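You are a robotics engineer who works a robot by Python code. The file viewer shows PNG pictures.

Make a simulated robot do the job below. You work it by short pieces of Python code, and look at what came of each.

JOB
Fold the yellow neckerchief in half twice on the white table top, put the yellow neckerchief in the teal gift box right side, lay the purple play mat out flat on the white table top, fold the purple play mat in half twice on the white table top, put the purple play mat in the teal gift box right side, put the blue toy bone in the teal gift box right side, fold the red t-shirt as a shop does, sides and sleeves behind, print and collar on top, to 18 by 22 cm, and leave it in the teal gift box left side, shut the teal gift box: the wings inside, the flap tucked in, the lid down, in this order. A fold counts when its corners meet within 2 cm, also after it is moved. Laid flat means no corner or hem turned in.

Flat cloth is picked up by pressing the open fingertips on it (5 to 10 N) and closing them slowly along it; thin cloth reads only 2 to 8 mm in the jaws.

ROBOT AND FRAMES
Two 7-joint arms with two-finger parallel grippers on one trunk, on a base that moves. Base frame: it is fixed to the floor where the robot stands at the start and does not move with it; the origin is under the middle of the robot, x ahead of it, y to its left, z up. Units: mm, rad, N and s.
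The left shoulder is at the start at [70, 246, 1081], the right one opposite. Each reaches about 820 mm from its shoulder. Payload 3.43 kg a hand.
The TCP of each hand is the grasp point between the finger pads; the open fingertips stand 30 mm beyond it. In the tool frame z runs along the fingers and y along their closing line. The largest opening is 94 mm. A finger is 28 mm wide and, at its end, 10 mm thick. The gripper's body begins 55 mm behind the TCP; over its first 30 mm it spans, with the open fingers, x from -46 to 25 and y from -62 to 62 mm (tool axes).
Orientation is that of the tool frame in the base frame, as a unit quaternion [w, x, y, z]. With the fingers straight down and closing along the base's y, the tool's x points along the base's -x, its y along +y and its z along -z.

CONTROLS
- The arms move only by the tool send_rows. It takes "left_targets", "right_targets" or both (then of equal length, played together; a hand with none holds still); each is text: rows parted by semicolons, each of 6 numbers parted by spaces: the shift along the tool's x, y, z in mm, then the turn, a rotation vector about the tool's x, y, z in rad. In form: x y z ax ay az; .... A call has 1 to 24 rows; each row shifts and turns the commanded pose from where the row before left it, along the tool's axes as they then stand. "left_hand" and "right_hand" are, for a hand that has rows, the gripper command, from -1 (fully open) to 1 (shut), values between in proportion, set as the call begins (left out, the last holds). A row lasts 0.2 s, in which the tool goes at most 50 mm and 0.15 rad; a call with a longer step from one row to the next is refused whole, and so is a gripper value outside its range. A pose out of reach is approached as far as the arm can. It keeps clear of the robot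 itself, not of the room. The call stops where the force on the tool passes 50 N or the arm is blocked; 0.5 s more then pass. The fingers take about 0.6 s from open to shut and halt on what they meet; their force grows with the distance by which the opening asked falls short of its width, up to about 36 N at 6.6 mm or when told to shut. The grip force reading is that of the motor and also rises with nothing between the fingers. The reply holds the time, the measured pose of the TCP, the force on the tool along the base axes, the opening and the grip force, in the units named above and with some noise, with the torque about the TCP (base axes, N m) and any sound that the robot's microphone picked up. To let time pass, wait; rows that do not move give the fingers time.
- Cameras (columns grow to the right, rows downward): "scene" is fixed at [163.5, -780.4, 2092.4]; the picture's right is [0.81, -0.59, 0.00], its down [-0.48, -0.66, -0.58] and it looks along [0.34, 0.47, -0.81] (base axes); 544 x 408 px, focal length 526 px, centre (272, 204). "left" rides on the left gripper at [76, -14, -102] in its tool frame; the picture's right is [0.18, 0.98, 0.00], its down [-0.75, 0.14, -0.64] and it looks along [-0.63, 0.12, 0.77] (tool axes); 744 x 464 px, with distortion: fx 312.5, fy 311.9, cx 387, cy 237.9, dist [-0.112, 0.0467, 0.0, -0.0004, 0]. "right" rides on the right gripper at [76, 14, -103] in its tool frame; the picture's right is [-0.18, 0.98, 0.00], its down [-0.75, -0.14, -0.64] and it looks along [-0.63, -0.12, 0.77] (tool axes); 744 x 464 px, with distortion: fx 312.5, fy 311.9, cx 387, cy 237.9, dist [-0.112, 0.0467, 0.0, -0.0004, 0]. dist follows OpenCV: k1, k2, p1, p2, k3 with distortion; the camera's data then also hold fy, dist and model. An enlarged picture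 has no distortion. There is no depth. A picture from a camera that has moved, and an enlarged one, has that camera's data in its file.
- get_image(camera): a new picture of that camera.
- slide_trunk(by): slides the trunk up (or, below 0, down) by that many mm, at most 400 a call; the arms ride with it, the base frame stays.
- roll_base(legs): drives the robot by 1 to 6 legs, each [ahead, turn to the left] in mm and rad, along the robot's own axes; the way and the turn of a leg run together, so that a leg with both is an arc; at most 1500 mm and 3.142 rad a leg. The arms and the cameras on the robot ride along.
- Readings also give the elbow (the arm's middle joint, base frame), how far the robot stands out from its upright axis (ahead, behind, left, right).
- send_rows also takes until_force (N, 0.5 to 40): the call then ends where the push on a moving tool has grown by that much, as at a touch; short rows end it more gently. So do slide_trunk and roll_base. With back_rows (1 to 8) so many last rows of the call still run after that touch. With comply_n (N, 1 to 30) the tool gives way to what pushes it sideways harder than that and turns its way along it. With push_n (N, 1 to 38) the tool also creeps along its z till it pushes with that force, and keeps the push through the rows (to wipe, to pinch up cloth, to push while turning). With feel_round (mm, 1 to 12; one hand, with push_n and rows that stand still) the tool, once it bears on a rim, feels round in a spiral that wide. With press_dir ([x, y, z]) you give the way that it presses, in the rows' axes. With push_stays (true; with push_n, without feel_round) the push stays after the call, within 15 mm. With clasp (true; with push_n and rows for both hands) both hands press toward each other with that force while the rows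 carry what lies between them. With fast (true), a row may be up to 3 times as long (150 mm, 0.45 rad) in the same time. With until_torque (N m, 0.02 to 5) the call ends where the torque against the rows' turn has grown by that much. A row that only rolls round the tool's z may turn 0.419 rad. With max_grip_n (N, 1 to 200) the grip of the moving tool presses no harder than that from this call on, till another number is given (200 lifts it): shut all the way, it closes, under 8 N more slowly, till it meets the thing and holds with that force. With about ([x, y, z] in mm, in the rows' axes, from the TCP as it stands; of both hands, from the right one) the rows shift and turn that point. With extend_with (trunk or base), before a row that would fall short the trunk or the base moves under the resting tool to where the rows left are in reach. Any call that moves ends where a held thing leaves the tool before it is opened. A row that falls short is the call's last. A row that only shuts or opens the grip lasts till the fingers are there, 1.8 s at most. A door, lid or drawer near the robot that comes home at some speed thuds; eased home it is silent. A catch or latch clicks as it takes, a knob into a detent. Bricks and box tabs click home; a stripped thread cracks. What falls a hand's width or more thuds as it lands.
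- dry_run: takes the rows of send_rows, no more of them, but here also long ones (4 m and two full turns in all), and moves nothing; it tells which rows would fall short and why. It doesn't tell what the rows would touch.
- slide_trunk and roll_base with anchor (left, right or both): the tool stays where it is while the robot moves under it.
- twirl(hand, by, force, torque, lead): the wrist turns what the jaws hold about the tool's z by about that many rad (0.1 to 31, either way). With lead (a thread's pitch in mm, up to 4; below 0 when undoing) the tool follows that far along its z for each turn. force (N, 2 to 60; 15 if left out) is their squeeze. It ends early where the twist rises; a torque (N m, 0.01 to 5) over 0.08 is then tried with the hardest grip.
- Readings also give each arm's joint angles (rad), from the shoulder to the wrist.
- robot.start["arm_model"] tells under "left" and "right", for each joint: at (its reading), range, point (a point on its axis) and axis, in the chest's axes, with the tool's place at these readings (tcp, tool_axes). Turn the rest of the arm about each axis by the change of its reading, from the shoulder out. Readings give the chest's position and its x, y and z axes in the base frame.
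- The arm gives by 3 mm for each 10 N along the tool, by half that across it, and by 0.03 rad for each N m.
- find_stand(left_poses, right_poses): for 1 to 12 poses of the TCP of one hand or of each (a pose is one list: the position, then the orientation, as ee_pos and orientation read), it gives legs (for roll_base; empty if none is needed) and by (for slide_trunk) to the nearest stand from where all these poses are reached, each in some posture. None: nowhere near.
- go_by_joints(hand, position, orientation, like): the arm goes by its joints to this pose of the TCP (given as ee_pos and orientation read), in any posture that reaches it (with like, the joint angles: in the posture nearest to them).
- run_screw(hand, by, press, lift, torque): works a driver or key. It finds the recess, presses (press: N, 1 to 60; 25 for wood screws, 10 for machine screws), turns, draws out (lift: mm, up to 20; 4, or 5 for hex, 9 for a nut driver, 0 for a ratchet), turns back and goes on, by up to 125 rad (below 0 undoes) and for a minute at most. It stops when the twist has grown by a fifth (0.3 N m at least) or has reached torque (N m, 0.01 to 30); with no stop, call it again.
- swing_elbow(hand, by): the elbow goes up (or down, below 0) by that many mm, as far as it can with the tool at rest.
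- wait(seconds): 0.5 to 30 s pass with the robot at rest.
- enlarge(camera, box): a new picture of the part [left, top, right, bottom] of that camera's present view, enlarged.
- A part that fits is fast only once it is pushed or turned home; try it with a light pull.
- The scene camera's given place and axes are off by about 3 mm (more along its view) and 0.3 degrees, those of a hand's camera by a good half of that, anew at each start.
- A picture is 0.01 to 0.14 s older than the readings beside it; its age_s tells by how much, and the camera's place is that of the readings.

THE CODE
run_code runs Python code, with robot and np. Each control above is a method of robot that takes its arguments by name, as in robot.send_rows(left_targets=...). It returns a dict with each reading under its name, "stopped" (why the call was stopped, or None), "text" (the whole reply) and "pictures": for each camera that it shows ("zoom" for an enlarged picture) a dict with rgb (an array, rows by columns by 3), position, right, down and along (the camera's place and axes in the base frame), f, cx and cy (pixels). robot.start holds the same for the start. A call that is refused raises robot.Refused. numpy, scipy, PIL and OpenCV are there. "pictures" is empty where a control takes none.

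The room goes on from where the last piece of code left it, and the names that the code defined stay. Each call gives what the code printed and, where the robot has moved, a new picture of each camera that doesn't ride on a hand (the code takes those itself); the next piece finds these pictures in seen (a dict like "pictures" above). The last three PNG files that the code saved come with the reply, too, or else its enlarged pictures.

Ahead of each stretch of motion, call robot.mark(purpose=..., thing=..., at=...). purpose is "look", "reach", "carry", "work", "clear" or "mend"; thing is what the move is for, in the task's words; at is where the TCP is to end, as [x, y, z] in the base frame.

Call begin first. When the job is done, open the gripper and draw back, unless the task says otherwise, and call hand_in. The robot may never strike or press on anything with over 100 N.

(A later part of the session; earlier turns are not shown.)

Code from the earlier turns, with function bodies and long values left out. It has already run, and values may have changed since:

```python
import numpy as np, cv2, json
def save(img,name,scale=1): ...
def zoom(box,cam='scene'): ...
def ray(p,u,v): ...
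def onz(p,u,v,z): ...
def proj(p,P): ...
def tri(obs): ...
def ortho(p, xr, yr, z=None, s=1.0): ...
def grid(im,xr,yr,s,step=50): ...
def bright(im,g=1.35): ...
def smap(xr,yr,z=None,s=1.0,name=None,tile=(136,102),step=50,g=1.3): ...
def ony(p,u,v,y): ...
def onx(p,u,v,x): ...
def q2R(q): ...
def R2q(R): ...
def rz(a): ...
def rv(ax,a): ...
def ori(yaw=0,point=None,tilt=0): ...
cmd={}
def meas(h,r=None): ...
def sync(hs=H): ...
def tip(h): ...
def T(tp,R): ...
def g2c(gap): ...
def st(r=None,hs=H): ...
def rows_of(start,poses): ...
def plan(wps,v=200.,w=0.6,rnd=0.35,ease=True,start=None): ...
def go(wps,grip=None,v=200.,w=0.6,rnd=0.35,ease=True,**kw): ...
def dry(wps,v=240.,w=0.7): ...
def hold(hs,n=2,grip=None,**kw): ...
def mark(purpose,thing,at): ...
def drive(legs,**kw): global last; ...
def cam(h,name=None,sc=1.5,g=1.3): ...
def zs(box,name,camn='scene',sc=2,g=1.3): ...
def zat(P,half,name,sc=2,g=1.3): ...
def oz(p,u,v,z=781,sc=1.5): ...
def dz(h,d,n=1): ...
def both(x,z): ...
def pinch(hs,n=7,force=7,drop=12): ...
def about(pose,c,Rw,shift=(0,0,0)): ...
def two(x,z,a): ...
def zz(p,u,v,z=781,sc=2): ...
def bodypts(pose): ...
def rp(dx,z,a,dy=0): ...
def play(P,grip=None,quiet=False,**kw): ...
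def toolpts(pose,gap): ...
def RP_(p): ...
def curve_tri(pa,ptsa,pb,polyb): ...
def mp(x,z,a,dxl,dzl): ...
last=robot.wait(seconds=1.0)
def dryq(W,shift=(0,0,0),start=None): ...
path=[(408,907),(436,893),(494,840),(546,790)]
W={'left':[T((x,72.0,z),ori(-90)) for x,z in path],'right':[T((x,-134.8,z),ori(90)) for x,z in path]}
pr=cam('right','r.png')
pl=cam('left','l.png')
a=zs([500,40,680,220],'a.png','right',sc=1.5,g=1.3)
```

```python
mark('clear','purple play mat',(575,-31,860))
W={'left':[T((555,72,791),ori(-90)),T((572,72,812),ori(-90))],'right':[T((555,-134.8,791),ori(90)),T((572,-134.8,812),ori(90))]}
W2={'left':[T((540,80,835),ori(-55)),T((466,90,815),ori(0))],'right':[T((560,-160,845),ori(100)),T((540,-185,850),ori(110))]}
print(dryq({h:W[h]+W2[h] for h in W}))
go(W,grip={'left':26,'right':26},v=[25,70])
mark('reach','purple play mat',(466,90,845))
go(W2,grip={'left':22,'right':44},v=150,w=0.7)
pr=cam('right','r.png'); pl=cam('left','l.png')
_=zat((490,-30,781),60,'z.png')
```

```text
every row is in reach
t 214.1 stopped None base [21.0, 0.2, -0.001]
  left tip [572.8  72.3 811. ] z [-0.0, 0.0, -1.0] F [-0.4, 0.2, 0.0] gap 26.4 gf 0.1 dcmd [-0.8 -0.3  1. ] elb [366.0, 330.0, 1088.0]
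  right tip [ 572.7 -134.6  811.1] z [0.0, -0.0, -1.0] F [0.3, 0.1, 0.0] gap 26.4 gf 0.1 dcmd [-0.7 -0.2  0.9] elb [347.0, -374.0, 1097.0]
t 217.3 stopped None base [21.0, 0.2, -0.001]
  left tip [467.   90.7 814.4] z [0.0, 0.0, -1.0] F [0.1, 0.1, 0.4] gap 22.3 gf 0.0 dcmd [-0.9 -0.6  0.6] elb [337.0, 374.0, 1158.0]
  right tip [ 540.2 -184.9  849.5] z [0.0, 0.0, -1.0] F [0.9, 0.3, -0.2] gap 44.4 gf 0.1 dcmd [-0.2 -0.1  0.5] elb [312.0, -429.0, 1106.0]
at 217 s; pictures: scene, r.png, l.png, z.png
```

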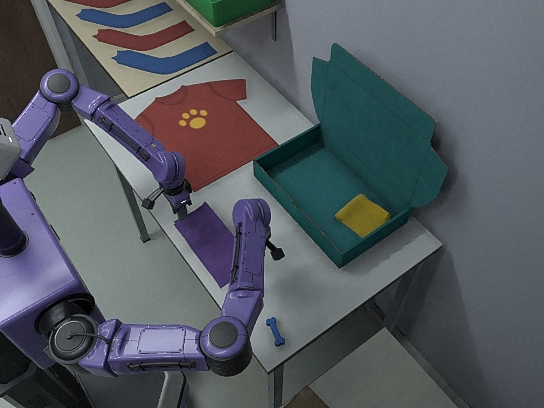

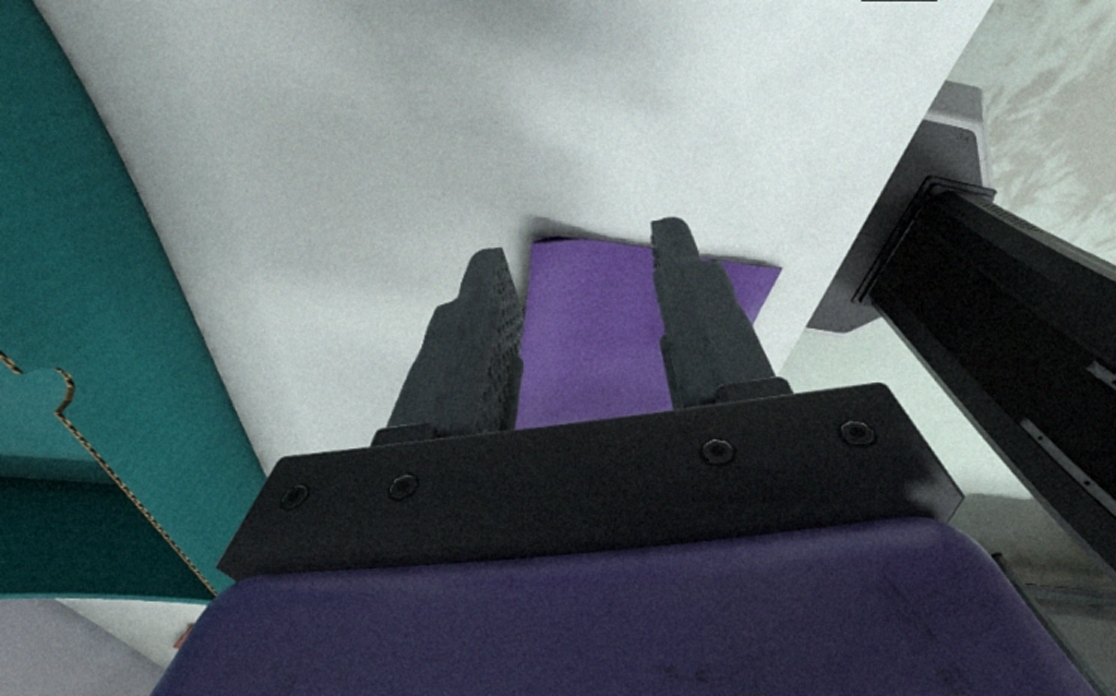

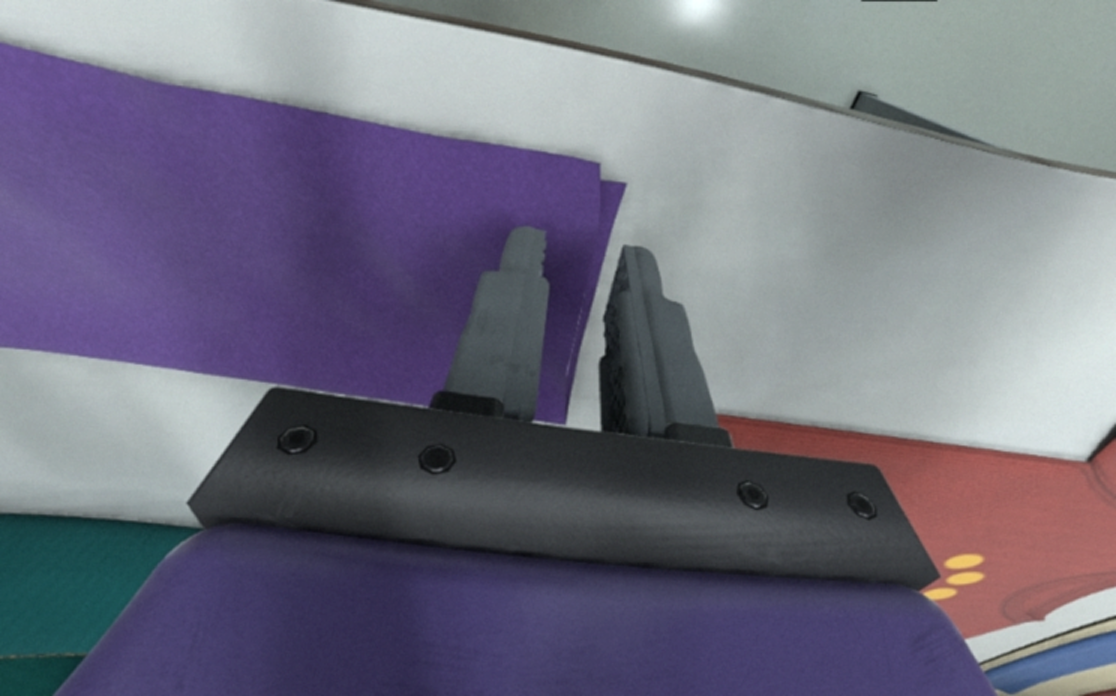

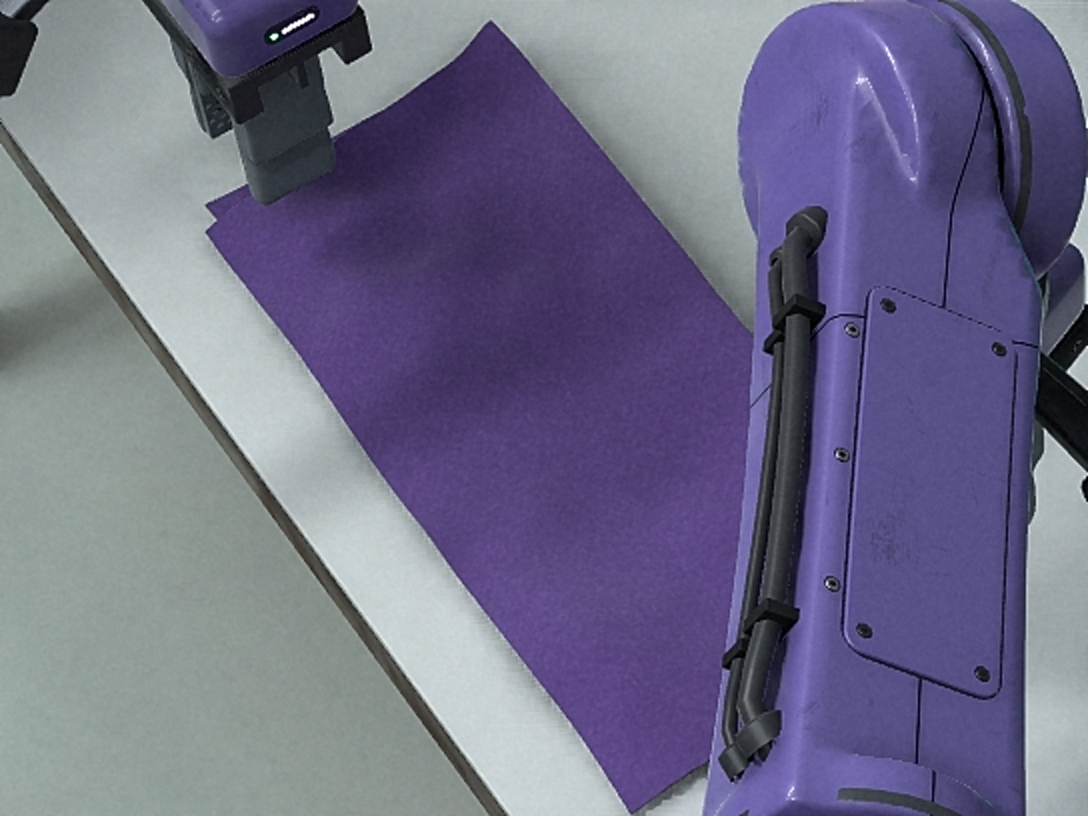

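```python
print('L low',oz(pl,627,183,781).round(1),'L up',oz(pl,599.5,162,783).round(1),'R up',oz(pr,782,267,783).round(1),'R fold',oz(pr,533,242,786).round(1))
a=zat((470,-160,781),22,'a.png',sc=2,g=1.8)
b=zs([340,120,540,220],'b.png','right',sc=1.5,g=1.6)
c=zs([330,90,450,290],'c.png','left',sc=1.5,g=1.6)
```

```text
L low [444.3 103.  781. ] L up [438.3  91.7 783. ] R up [ 438.1 -169.3  783. ] R fold [ 559.1 -163.1  786. ]
at 217 s; pictures: a.png, b.png, c.png
```

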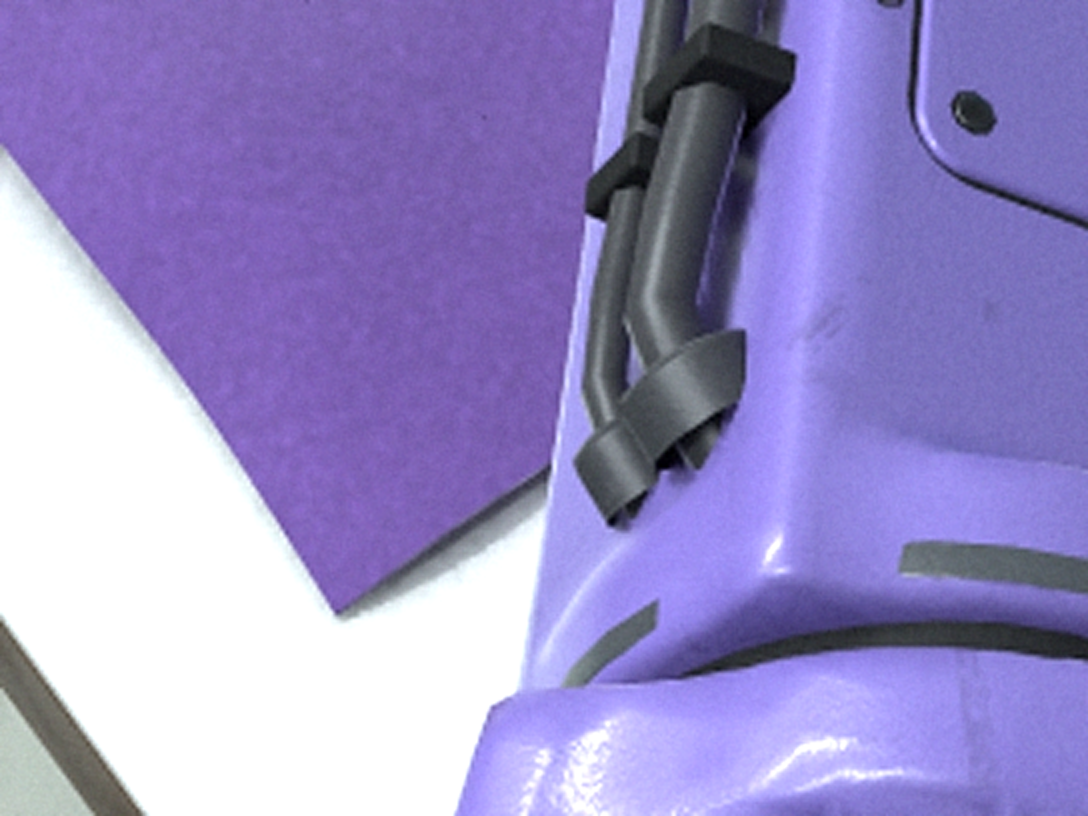

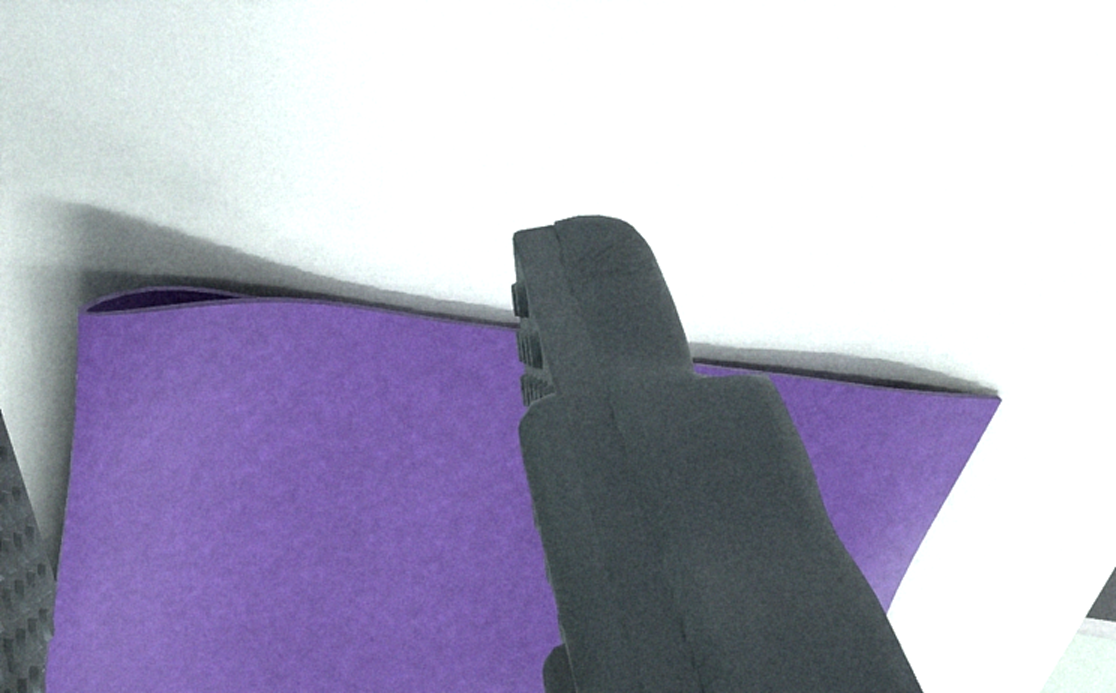

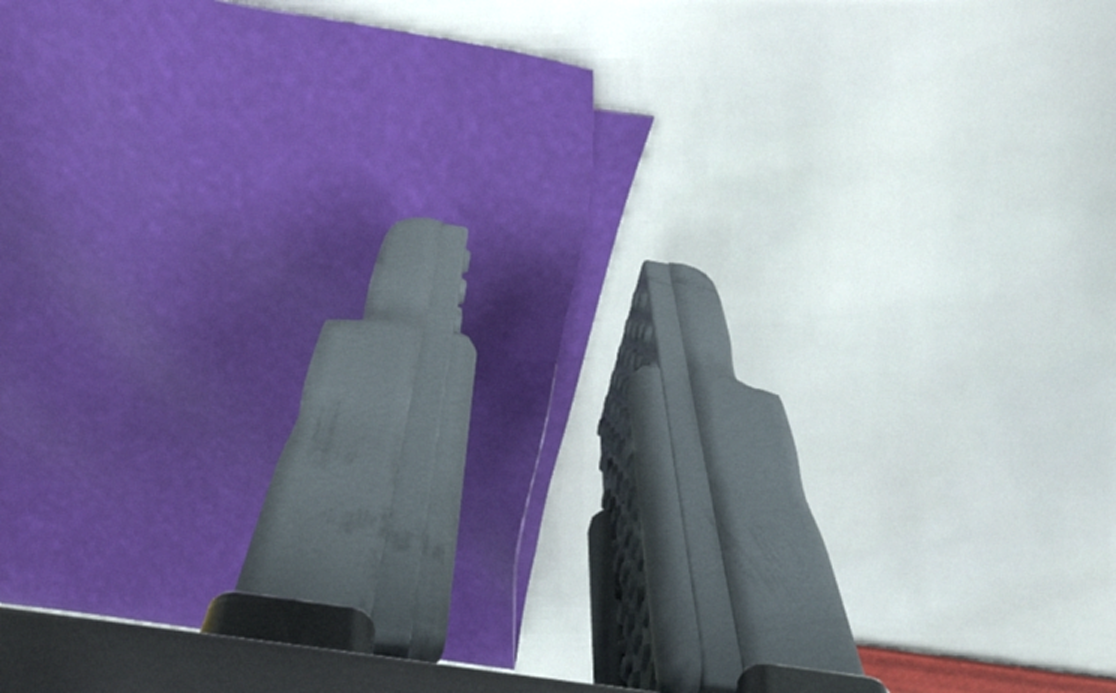

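```python
mark('mend','purple play mat',(460,68,813))
go({'left':[T((460,68,790),ori(0))]},grip={'left':28},v=90)
pinch(['left'],n=5,force=4,drop=12)
sync()
pr=cam('right','r.png'); pl=cam('left','l.png')
c=zs([320,90,450,220],'c.png','left',sc=1.5,g=1.6)
```

```text
t 218.4 stopped None base [21.0, 0.2, -0.001]
  left tip [460.8  68.7 789.5] z [0.0, 0.0, -1.0] F [-0.2, 0.4, 0.3] gap 28.3 gf 0.0 dcmd [-0.7 -0.6  0.5] elb [350.0, 354.0, 1146.0]
touch [array([460.8,  68. , 783.1])] True
t 226.6 stopped None base [21.0, 0.2, -0.001]
  left tip [461.   67.9 782.7] z [-0.0, -0.0, -1.0] F [0.1, 0.9, 4.2] gap 0.0 gf 3.8 dcmd [0. 0. 0.] elb [351.0, 352.0, 1145.0]
at 227 s; pictures: scene, r.png, l.png, c.png
```

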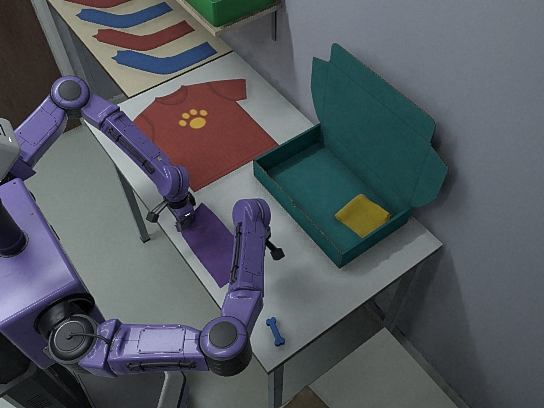

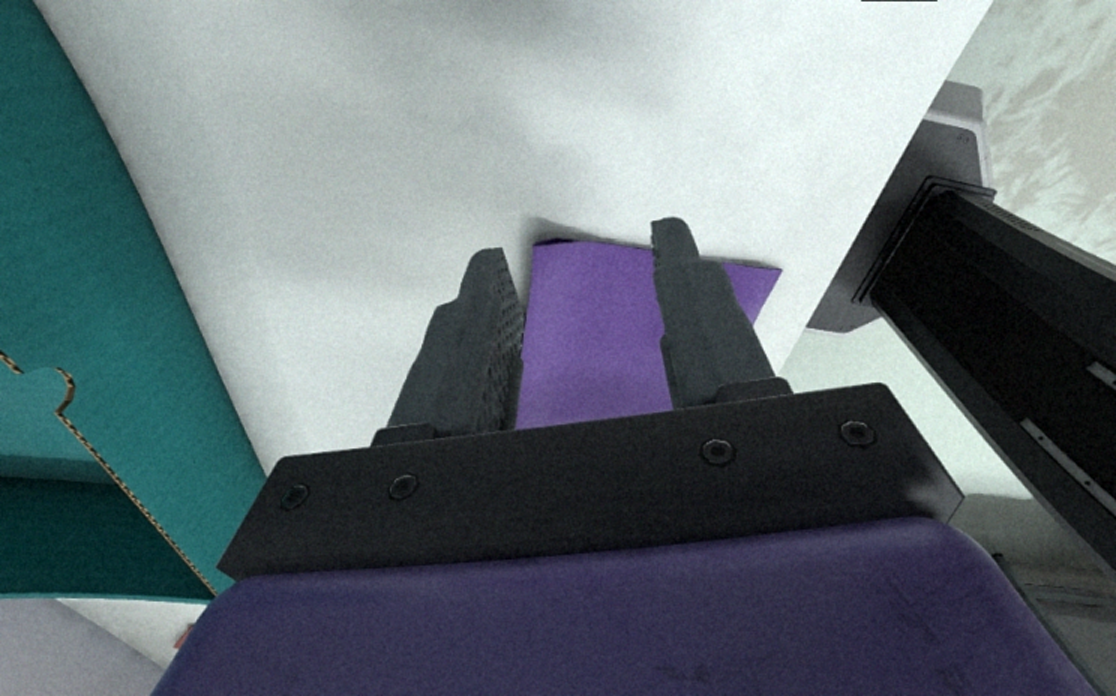

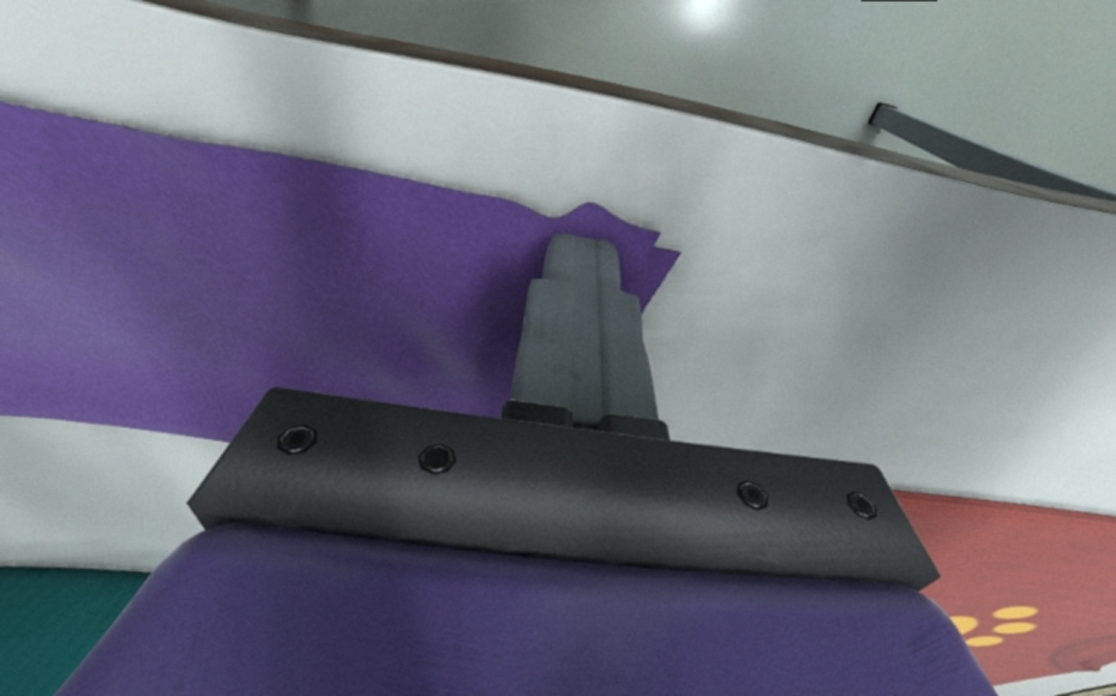

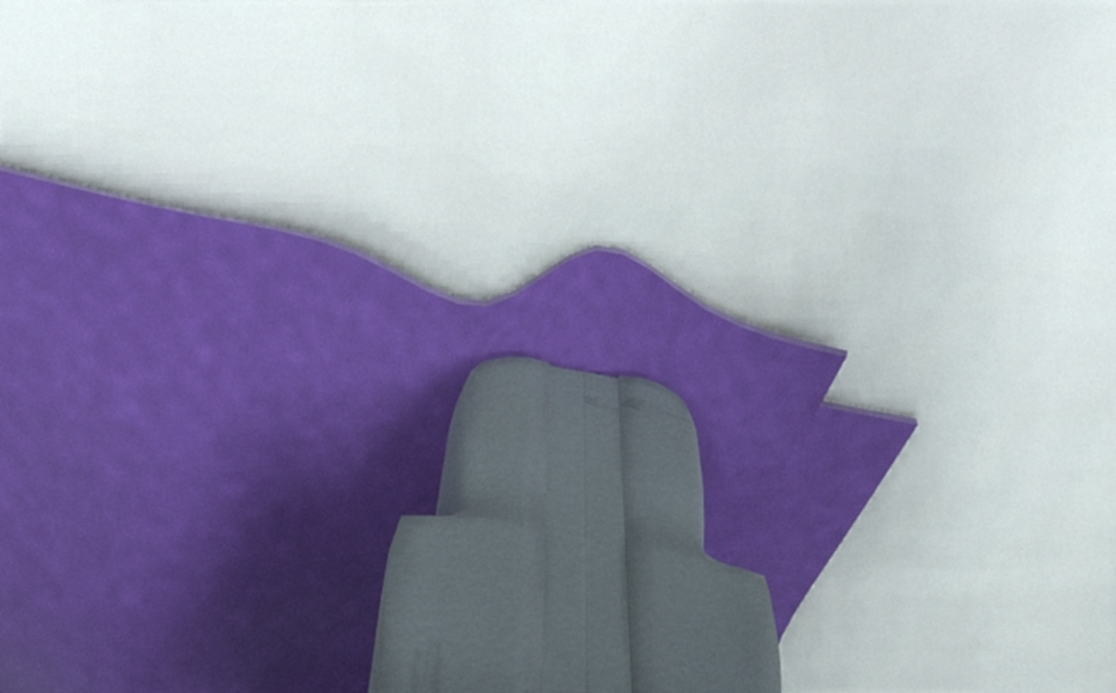

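```python
p,R=meas('left')
for x in (14,10,0):
    print(x,(proj(c,p+R@np.array([x,0,30.]))+0.5)*1.5-0.5)
print('L low',oz(c,917,421,781).round(1),'L up',oz(c,847,352,782.5).round(1),'junction',oz(c,823,402,782).round(1),'low edge',oz(c,783,635,781).round(1))
print('seam',oz(c,583,372,782.7).round(1), tip('left').round(1))
print('R up',oz(pr,783,269,783).round(1))
```

```text
14 [600.3 383.3]
10 [591.5 423.8]
0 [570.8 519.2]
L low [446.2  97.3 781. ] L up [440.3  88.6 782.5] junction [445.5  88.1 782. ] low edge [471.2  91.5 781. ]
seam [446.2  66.3 782.7] [461.   67.9 782.7]
R up [ 437.1 -168.4  783. ]
at 227 s; pictures: none, as the robot has not moved
```

```python
mark('mend','purple play mat',(453,88,818))
hold(['left'],3,grip={'left':30},push_n=5)
sync()
Rn=ori(0,(0,-1),4)   # fingers tipped toward -y: the +y fingertip is the lower one
print('finger heights',[(Rn@np.array([0,s*10,0]))[[1,2]].round(2) for s in (1,-1)])
go({'left':[T((461,68,789),ori(0)),T((453,88,790),Rn)]},v=50)
hold(['left'],2,grip={'left':17})
pl=cam('left','l.png')
c=zs([320,90,450,220],'c.png','left',sc=1.5,g=1.6)
```

```text
t 227.6 stopped None base [21.0, 0.2, -0.001]
  left tip [460.8  67.4 782.7] z [0.0, -0.0, -1.0] F [0.9, 0.2, 4.6] gap 29.8 gf 0.0 dcmd [0. 0. 0.] elb [351.0, 352.0, 1145.0]
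finger heights [array([10. , -0.7]), array([-10. ,   0.7])]
t 228.9 stopped None base [21.0, 0.2, -0.001]
  left tip [452.8  88.9 788. ] z [-0.0, -0.06, -1.0] F [-0.4, -0.1, -0.1] gap 30.0 gf 0.2 dcmd [ 0.1 -0.7  2. ] elb [335.0, 385.0, 1146.0]
t 229.6 stopped None base [21.0, 0.2, -0.001]
  left tip [452.9  89.  787.7] z [-0.0, -0.06, -1.0] F [-0.3, 0.2, -0.1] gap 17.0 gf 0.1 dcmd [ 0.  -0.8  2.3] elb [335.0, 385.0, 1146.0]
at 230 s; pictures: scene, l.png, c.png
```

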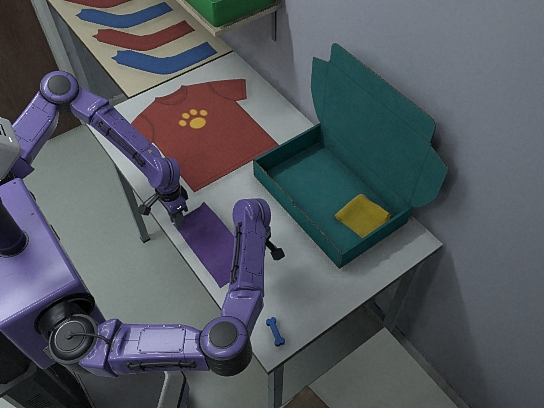

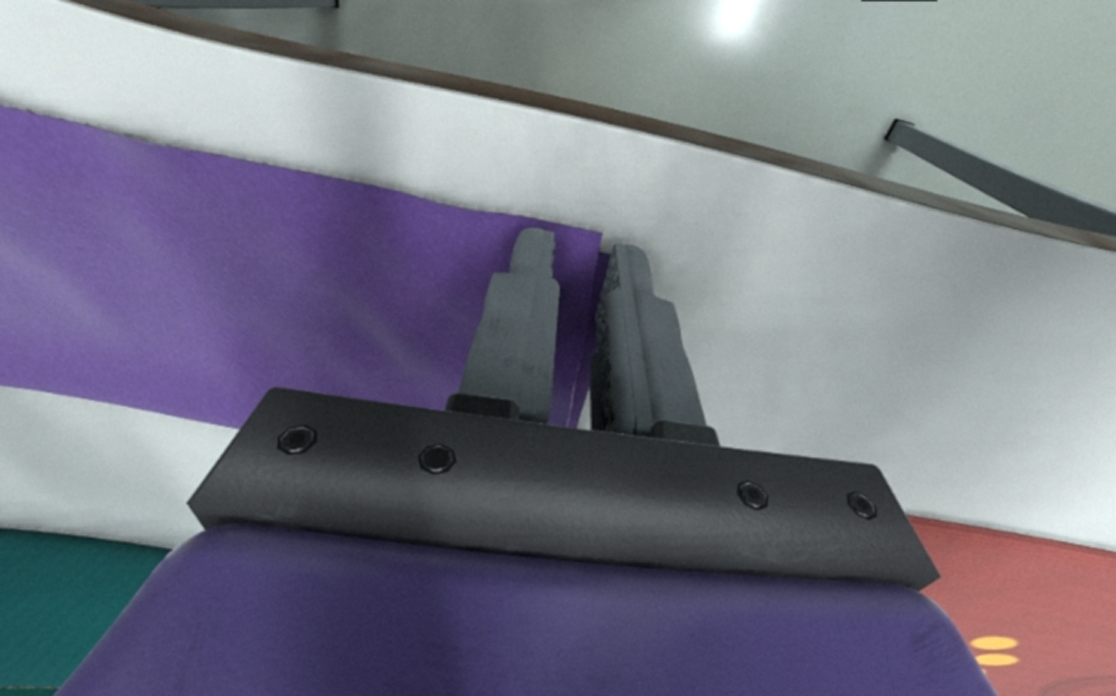

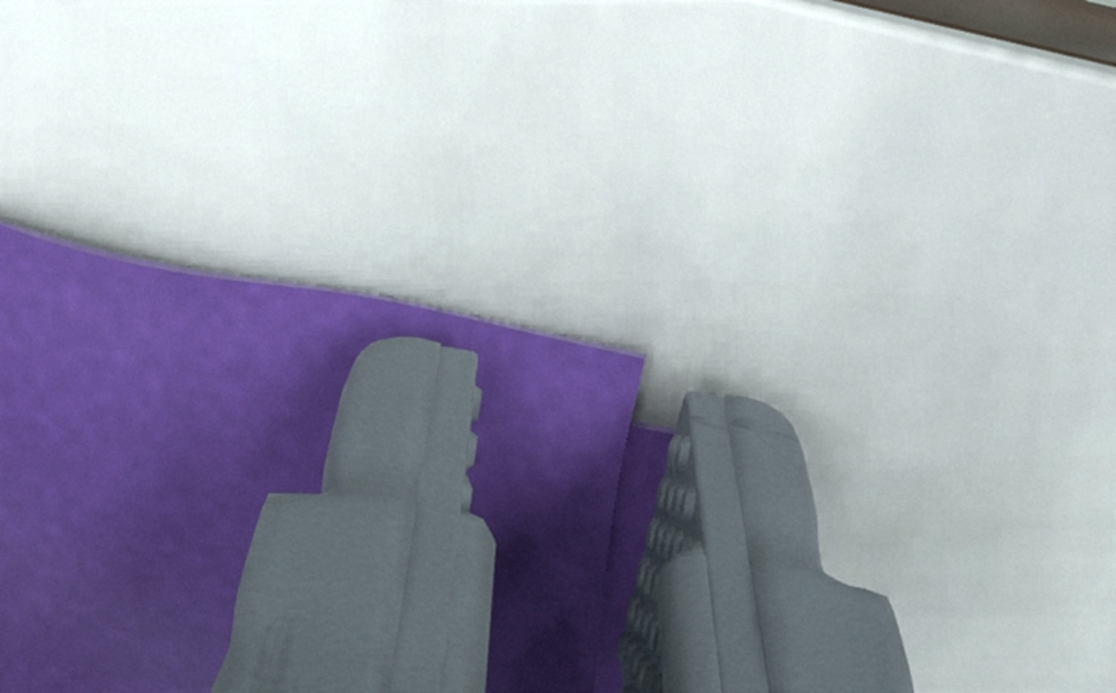

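```python
print('L up',oz(c,645,355,783).round(1),'junction',oz(c,632,425,782).round(1),'top edge',oz(c,610,560,783).round(1),oz(c,595,685,783).round(1),'low visible',oz(c,671,432,781).round(1))
print('pad corner',oz(c,688,392,787.2).round(1),'inner pad',oz(c,477,352,788.2).round(1))
print('low edge far',oz(pl,582,412,781).round(1))
a=zat((450,95,781),16,'a.png',sc=2,g=1.6)
```

```text
L up [437.4  92.6 783. ] junction [444.9  93.  782. ] top edge [459.1  93.9 783. ] [474.2  95.5 783. ] low visible [445.3  96.8 781. ]
pad corner [438.2  96.8 787.2] inner pad [438.1  77.8 788.2]
low edge far [519.1 101.8 781. ]
at 230 s; pictures: a.png
```

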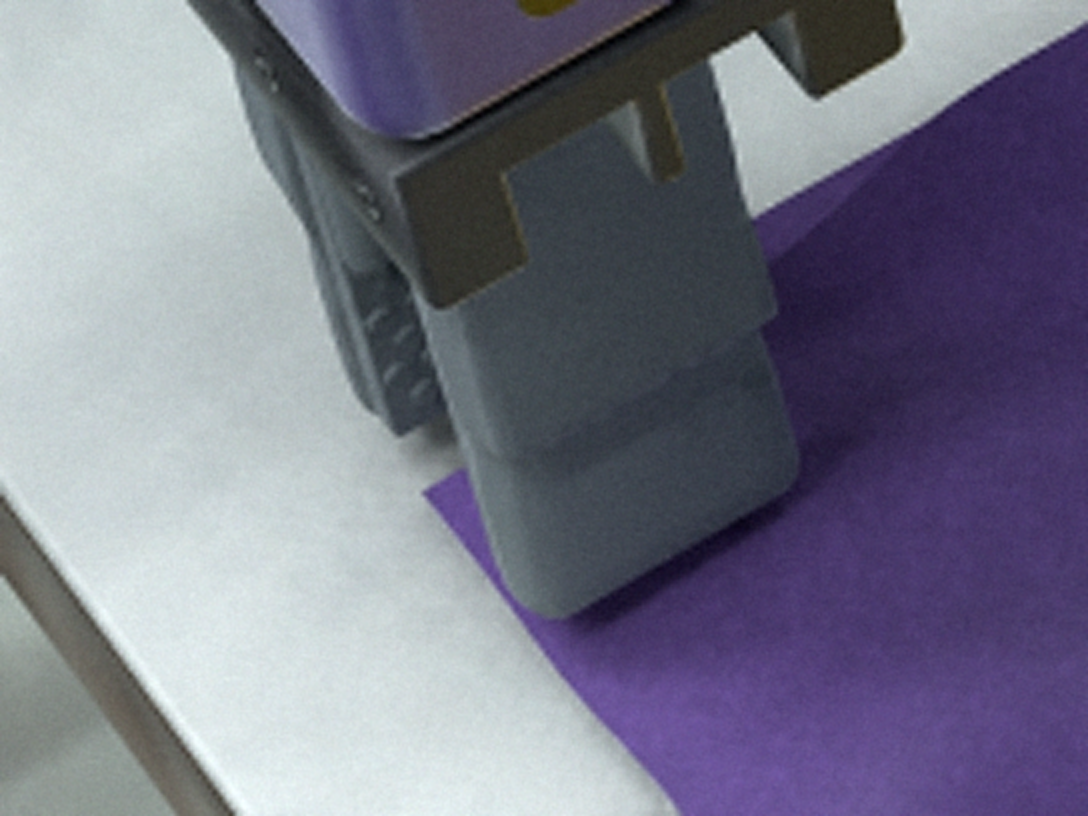

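```python
p0=cmd['left'][0].copy()
play({'left':dz('left',[-1.5,1.7,-1.5],2)},grip={'left':21})
play({'left':dz('left',[0,0,-8],3)},until_force=3,quiet=True); print('touch',tip('left'))
hold(['left'],2,push_n=4.5,quiet=True); sync(['left']); print(tip('left'),last['left_moment'],last['left_wrist_force'])
c0=zs([320,90,450,220],'c0.png','left',sc=1.5,g=1.6)
play({'left':dz('left',[0,4.5,0],2)+dz('left',[0,4.5,0],1)},grip={'left':12},push_n=4.5); sync(['left'])
print(last['left_moment'])
c=zs([320,90,450,220],'c.png','left',sc=1.5,g=1.6)
b=zs([340,120,540,220],'b.png','right',sc=1.5,g=1.6)
```

```text
t 230.4 stopped None base [21.0, 0.2, -0.001]
  left tip [451.1  90.4 786.6] z [-0.0, -0.06, -1.0] F [-0.7, 0.3, 0.2] gap 21.1 gf 0.1 dcmd [ 0.3 -0.5  1.9] elb [334.0, 387.0, 1146.0]
touch [451.3  90.2 782.5]
[451.5  90.2 782.3] [-0.08, -0.03, 0.02] [-0.5, 1.0, 2.9]
t 233.1 stopped None base [21.0, 0.2, -0.001]
  left tip [451.2  94.1 782.1] z [-0.0, -0.07, -1.0] F [0.8, -1.1, 4.1] gap 11.5 gf 1.0 dcmd [0. 0. 0.] elb [333.0, 389.0, 1145.0]
[-0.02, 0.0, 0.0]
at 233 s; pictures: scene, c0.png, c.png, b.png
```

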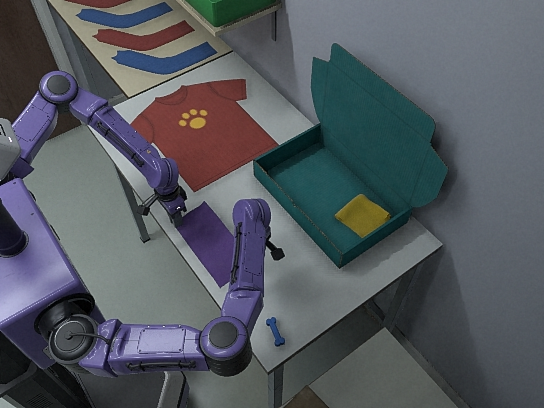

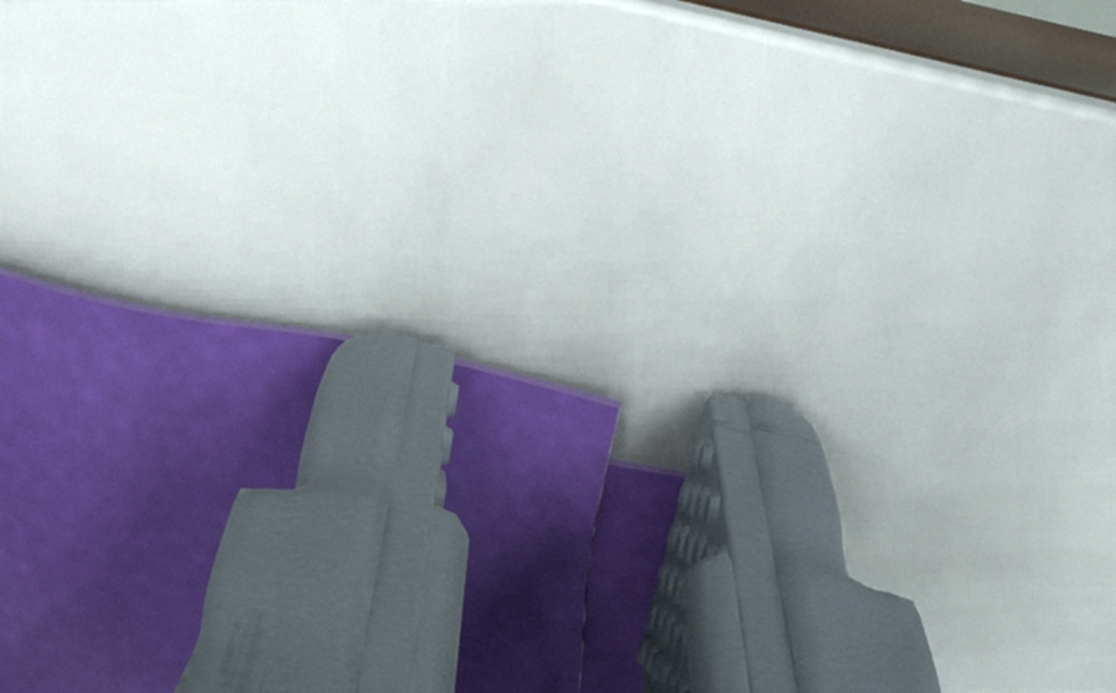

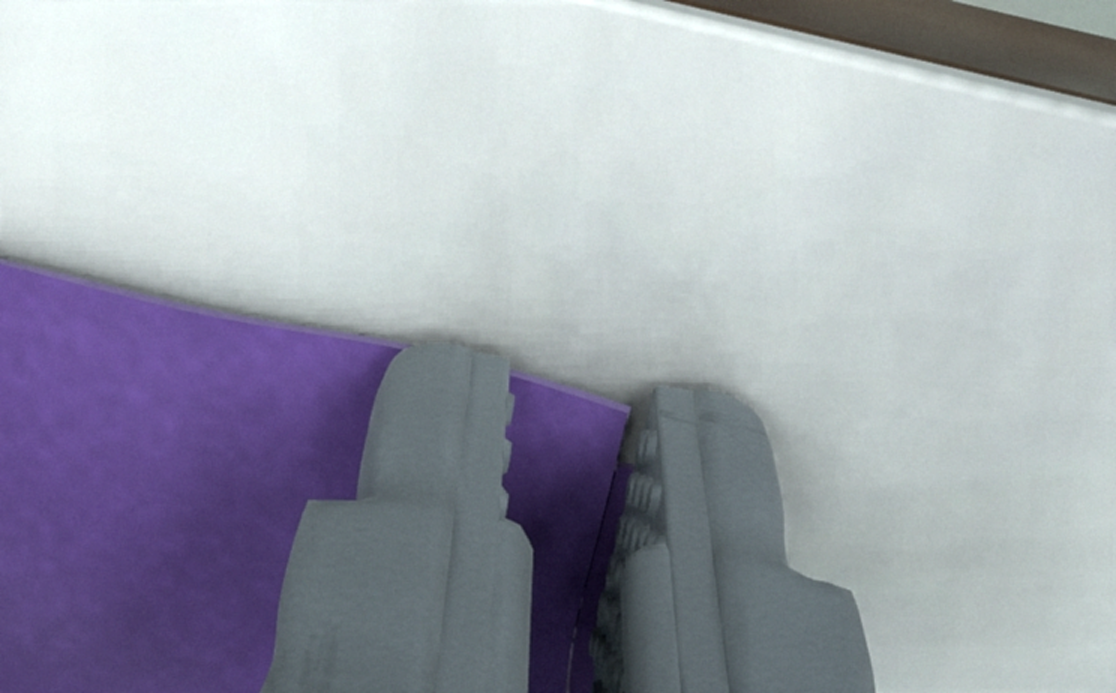

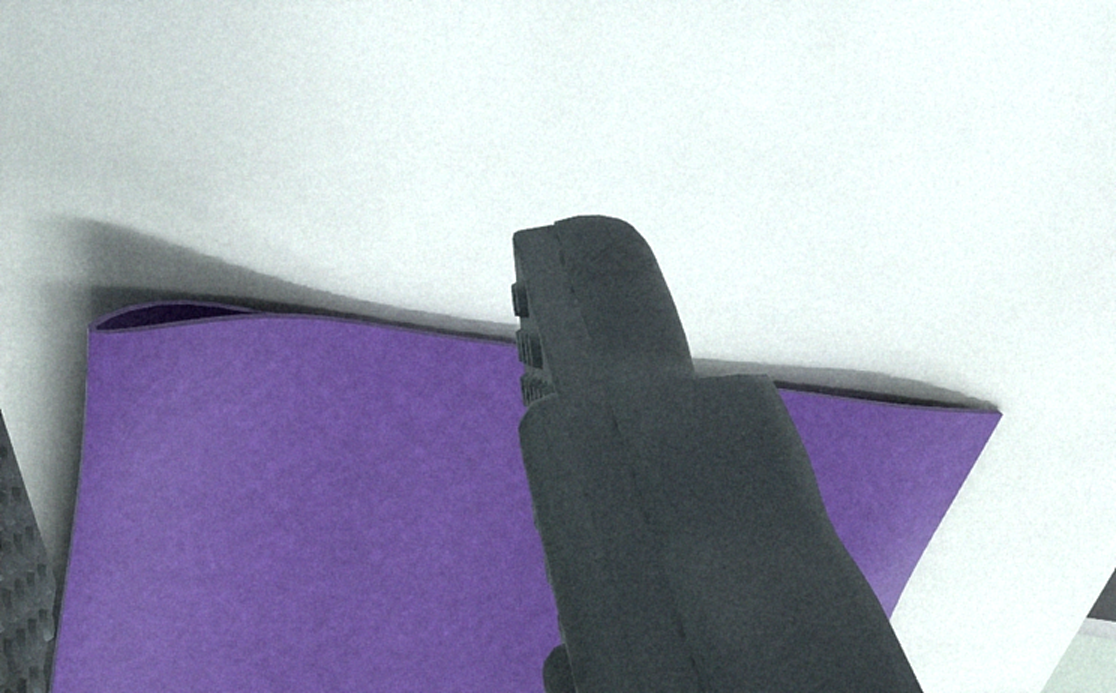

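```python
RN=ori(0,(1,0),8); RF=ori(180,(-1,0),8)
W={'left':[T((451,94,797),Rn),T((456,50,825),ori(0,(1,0),4)),T((458,-28,822),RN)],
   'right':[T((555,-175,850),ori(118)),T((580,-110,845),ori(155,(-1,0),5)),T((556,-28,825),RF)]}
print(dryq(W))
mark('reach','purple play mat',(458,-28,852))
go(W,grip={'left':46,'right':46},v=[50,130,110],w=0.7) if False else None
play({'left':dz('left',[0,0,6],1)},quiet=True)
go(W,grip={'left':46,'right':46},v=[60,130,110],w=0.7)
pr=cam('right','r.png'); pl=cam('left','l.png')
```

```text
every row is in reach
t 236.7 stopped None base [21.0, 0.2, -0.001]
  left tip [457.  -27.4 820.4] z [0.14, 0.0, -0.99] F [0.0, 0.4, -0.1] gap 46.1 gf 0.1 dcmd [ 0.9 -0.5  1.6] elb [361.0, 271.0, 1176.0]
  right tip [555.9 -27.7 824.6] z [-0.14, 0.0, -0.99] F [1.0, -0.3, -0.3] gap 44.4 gf 0.0 dcmd [ 0.1 -0.2  0.4] elb [374.0, -287.0, 1062.0]
at 237 s; pictures: scene, r.png, l.png
```

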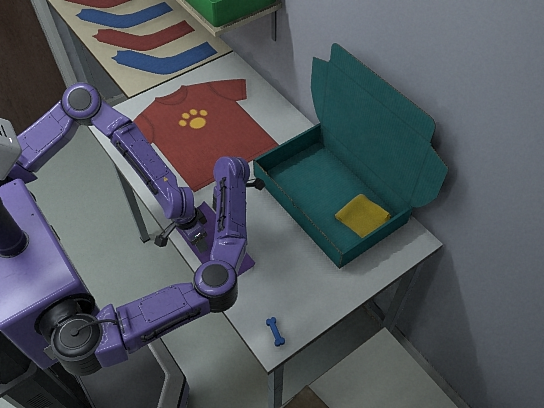

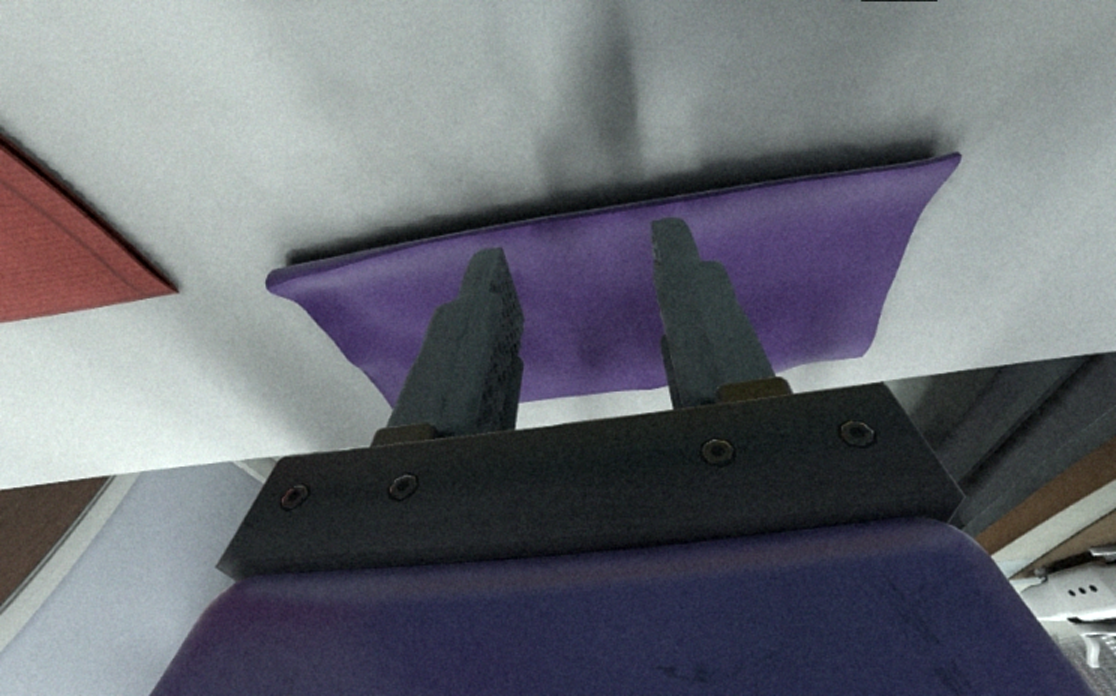

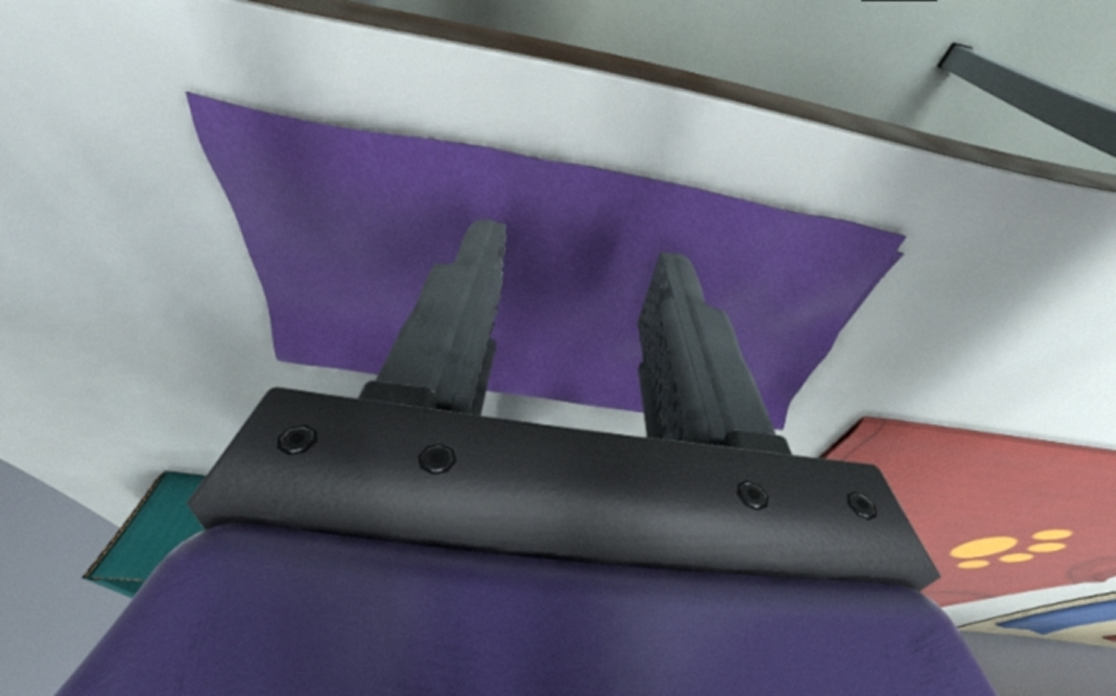

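```python
def tz(obs,sc=1.5): return tri([(p,(u+0.5)/sc-0.5,(v+0.5)/sc-0.5) for p,u,v in obs])
print('LU',oz(pl,906,237,783).round(1),'LL',oz(pl,904,253,781).round(1),'RU',oz(pl,186,92,782).round(1),oz(pr,864,356,782).round(1))
print('RF',tz([(pl,277,358),(pr,961,155)]),'LF',tz([(pl,783,429),(pr,266,283)]))
for z in (785,792): print(z,'fold mid',oz(pr,585,212,z).round(1),oz(pl,565,400,z).round(1))
print('free mid',oz(pl,580,165,783).round(1))
a=zs([560,130,640,190],'a.png','left',sc=1.5,g=1.5); b=zs([100,40,200,140],'b.png','left',sc=1.5,g=1.5)
c=zs([540,80,680,260],'c.png','right',sc=1.5,g=1.5)
```

```text
LU [437.6  99.7 783. ] LL [445.6 105.9 781. ] RU [ 434.2 -165.1  782. ] [ 438.6 -166.8  782. ]
RF (array([ 558.2, -167.1,  791. ]), [0.2, 0.2]) LF (array([557.6, 105.5, 794.4]), [0.3, 0.3])
785 fold mid [555.9 -30.6 785. ] [568.5 -17.  785. ]
792 fold mid [560.  -31.1 792. ] [559.3 -18.2 792. ]
free mid [436.2 -32.7 783. ]
at 237 s; pictures: a.png, b.png, c.png
```

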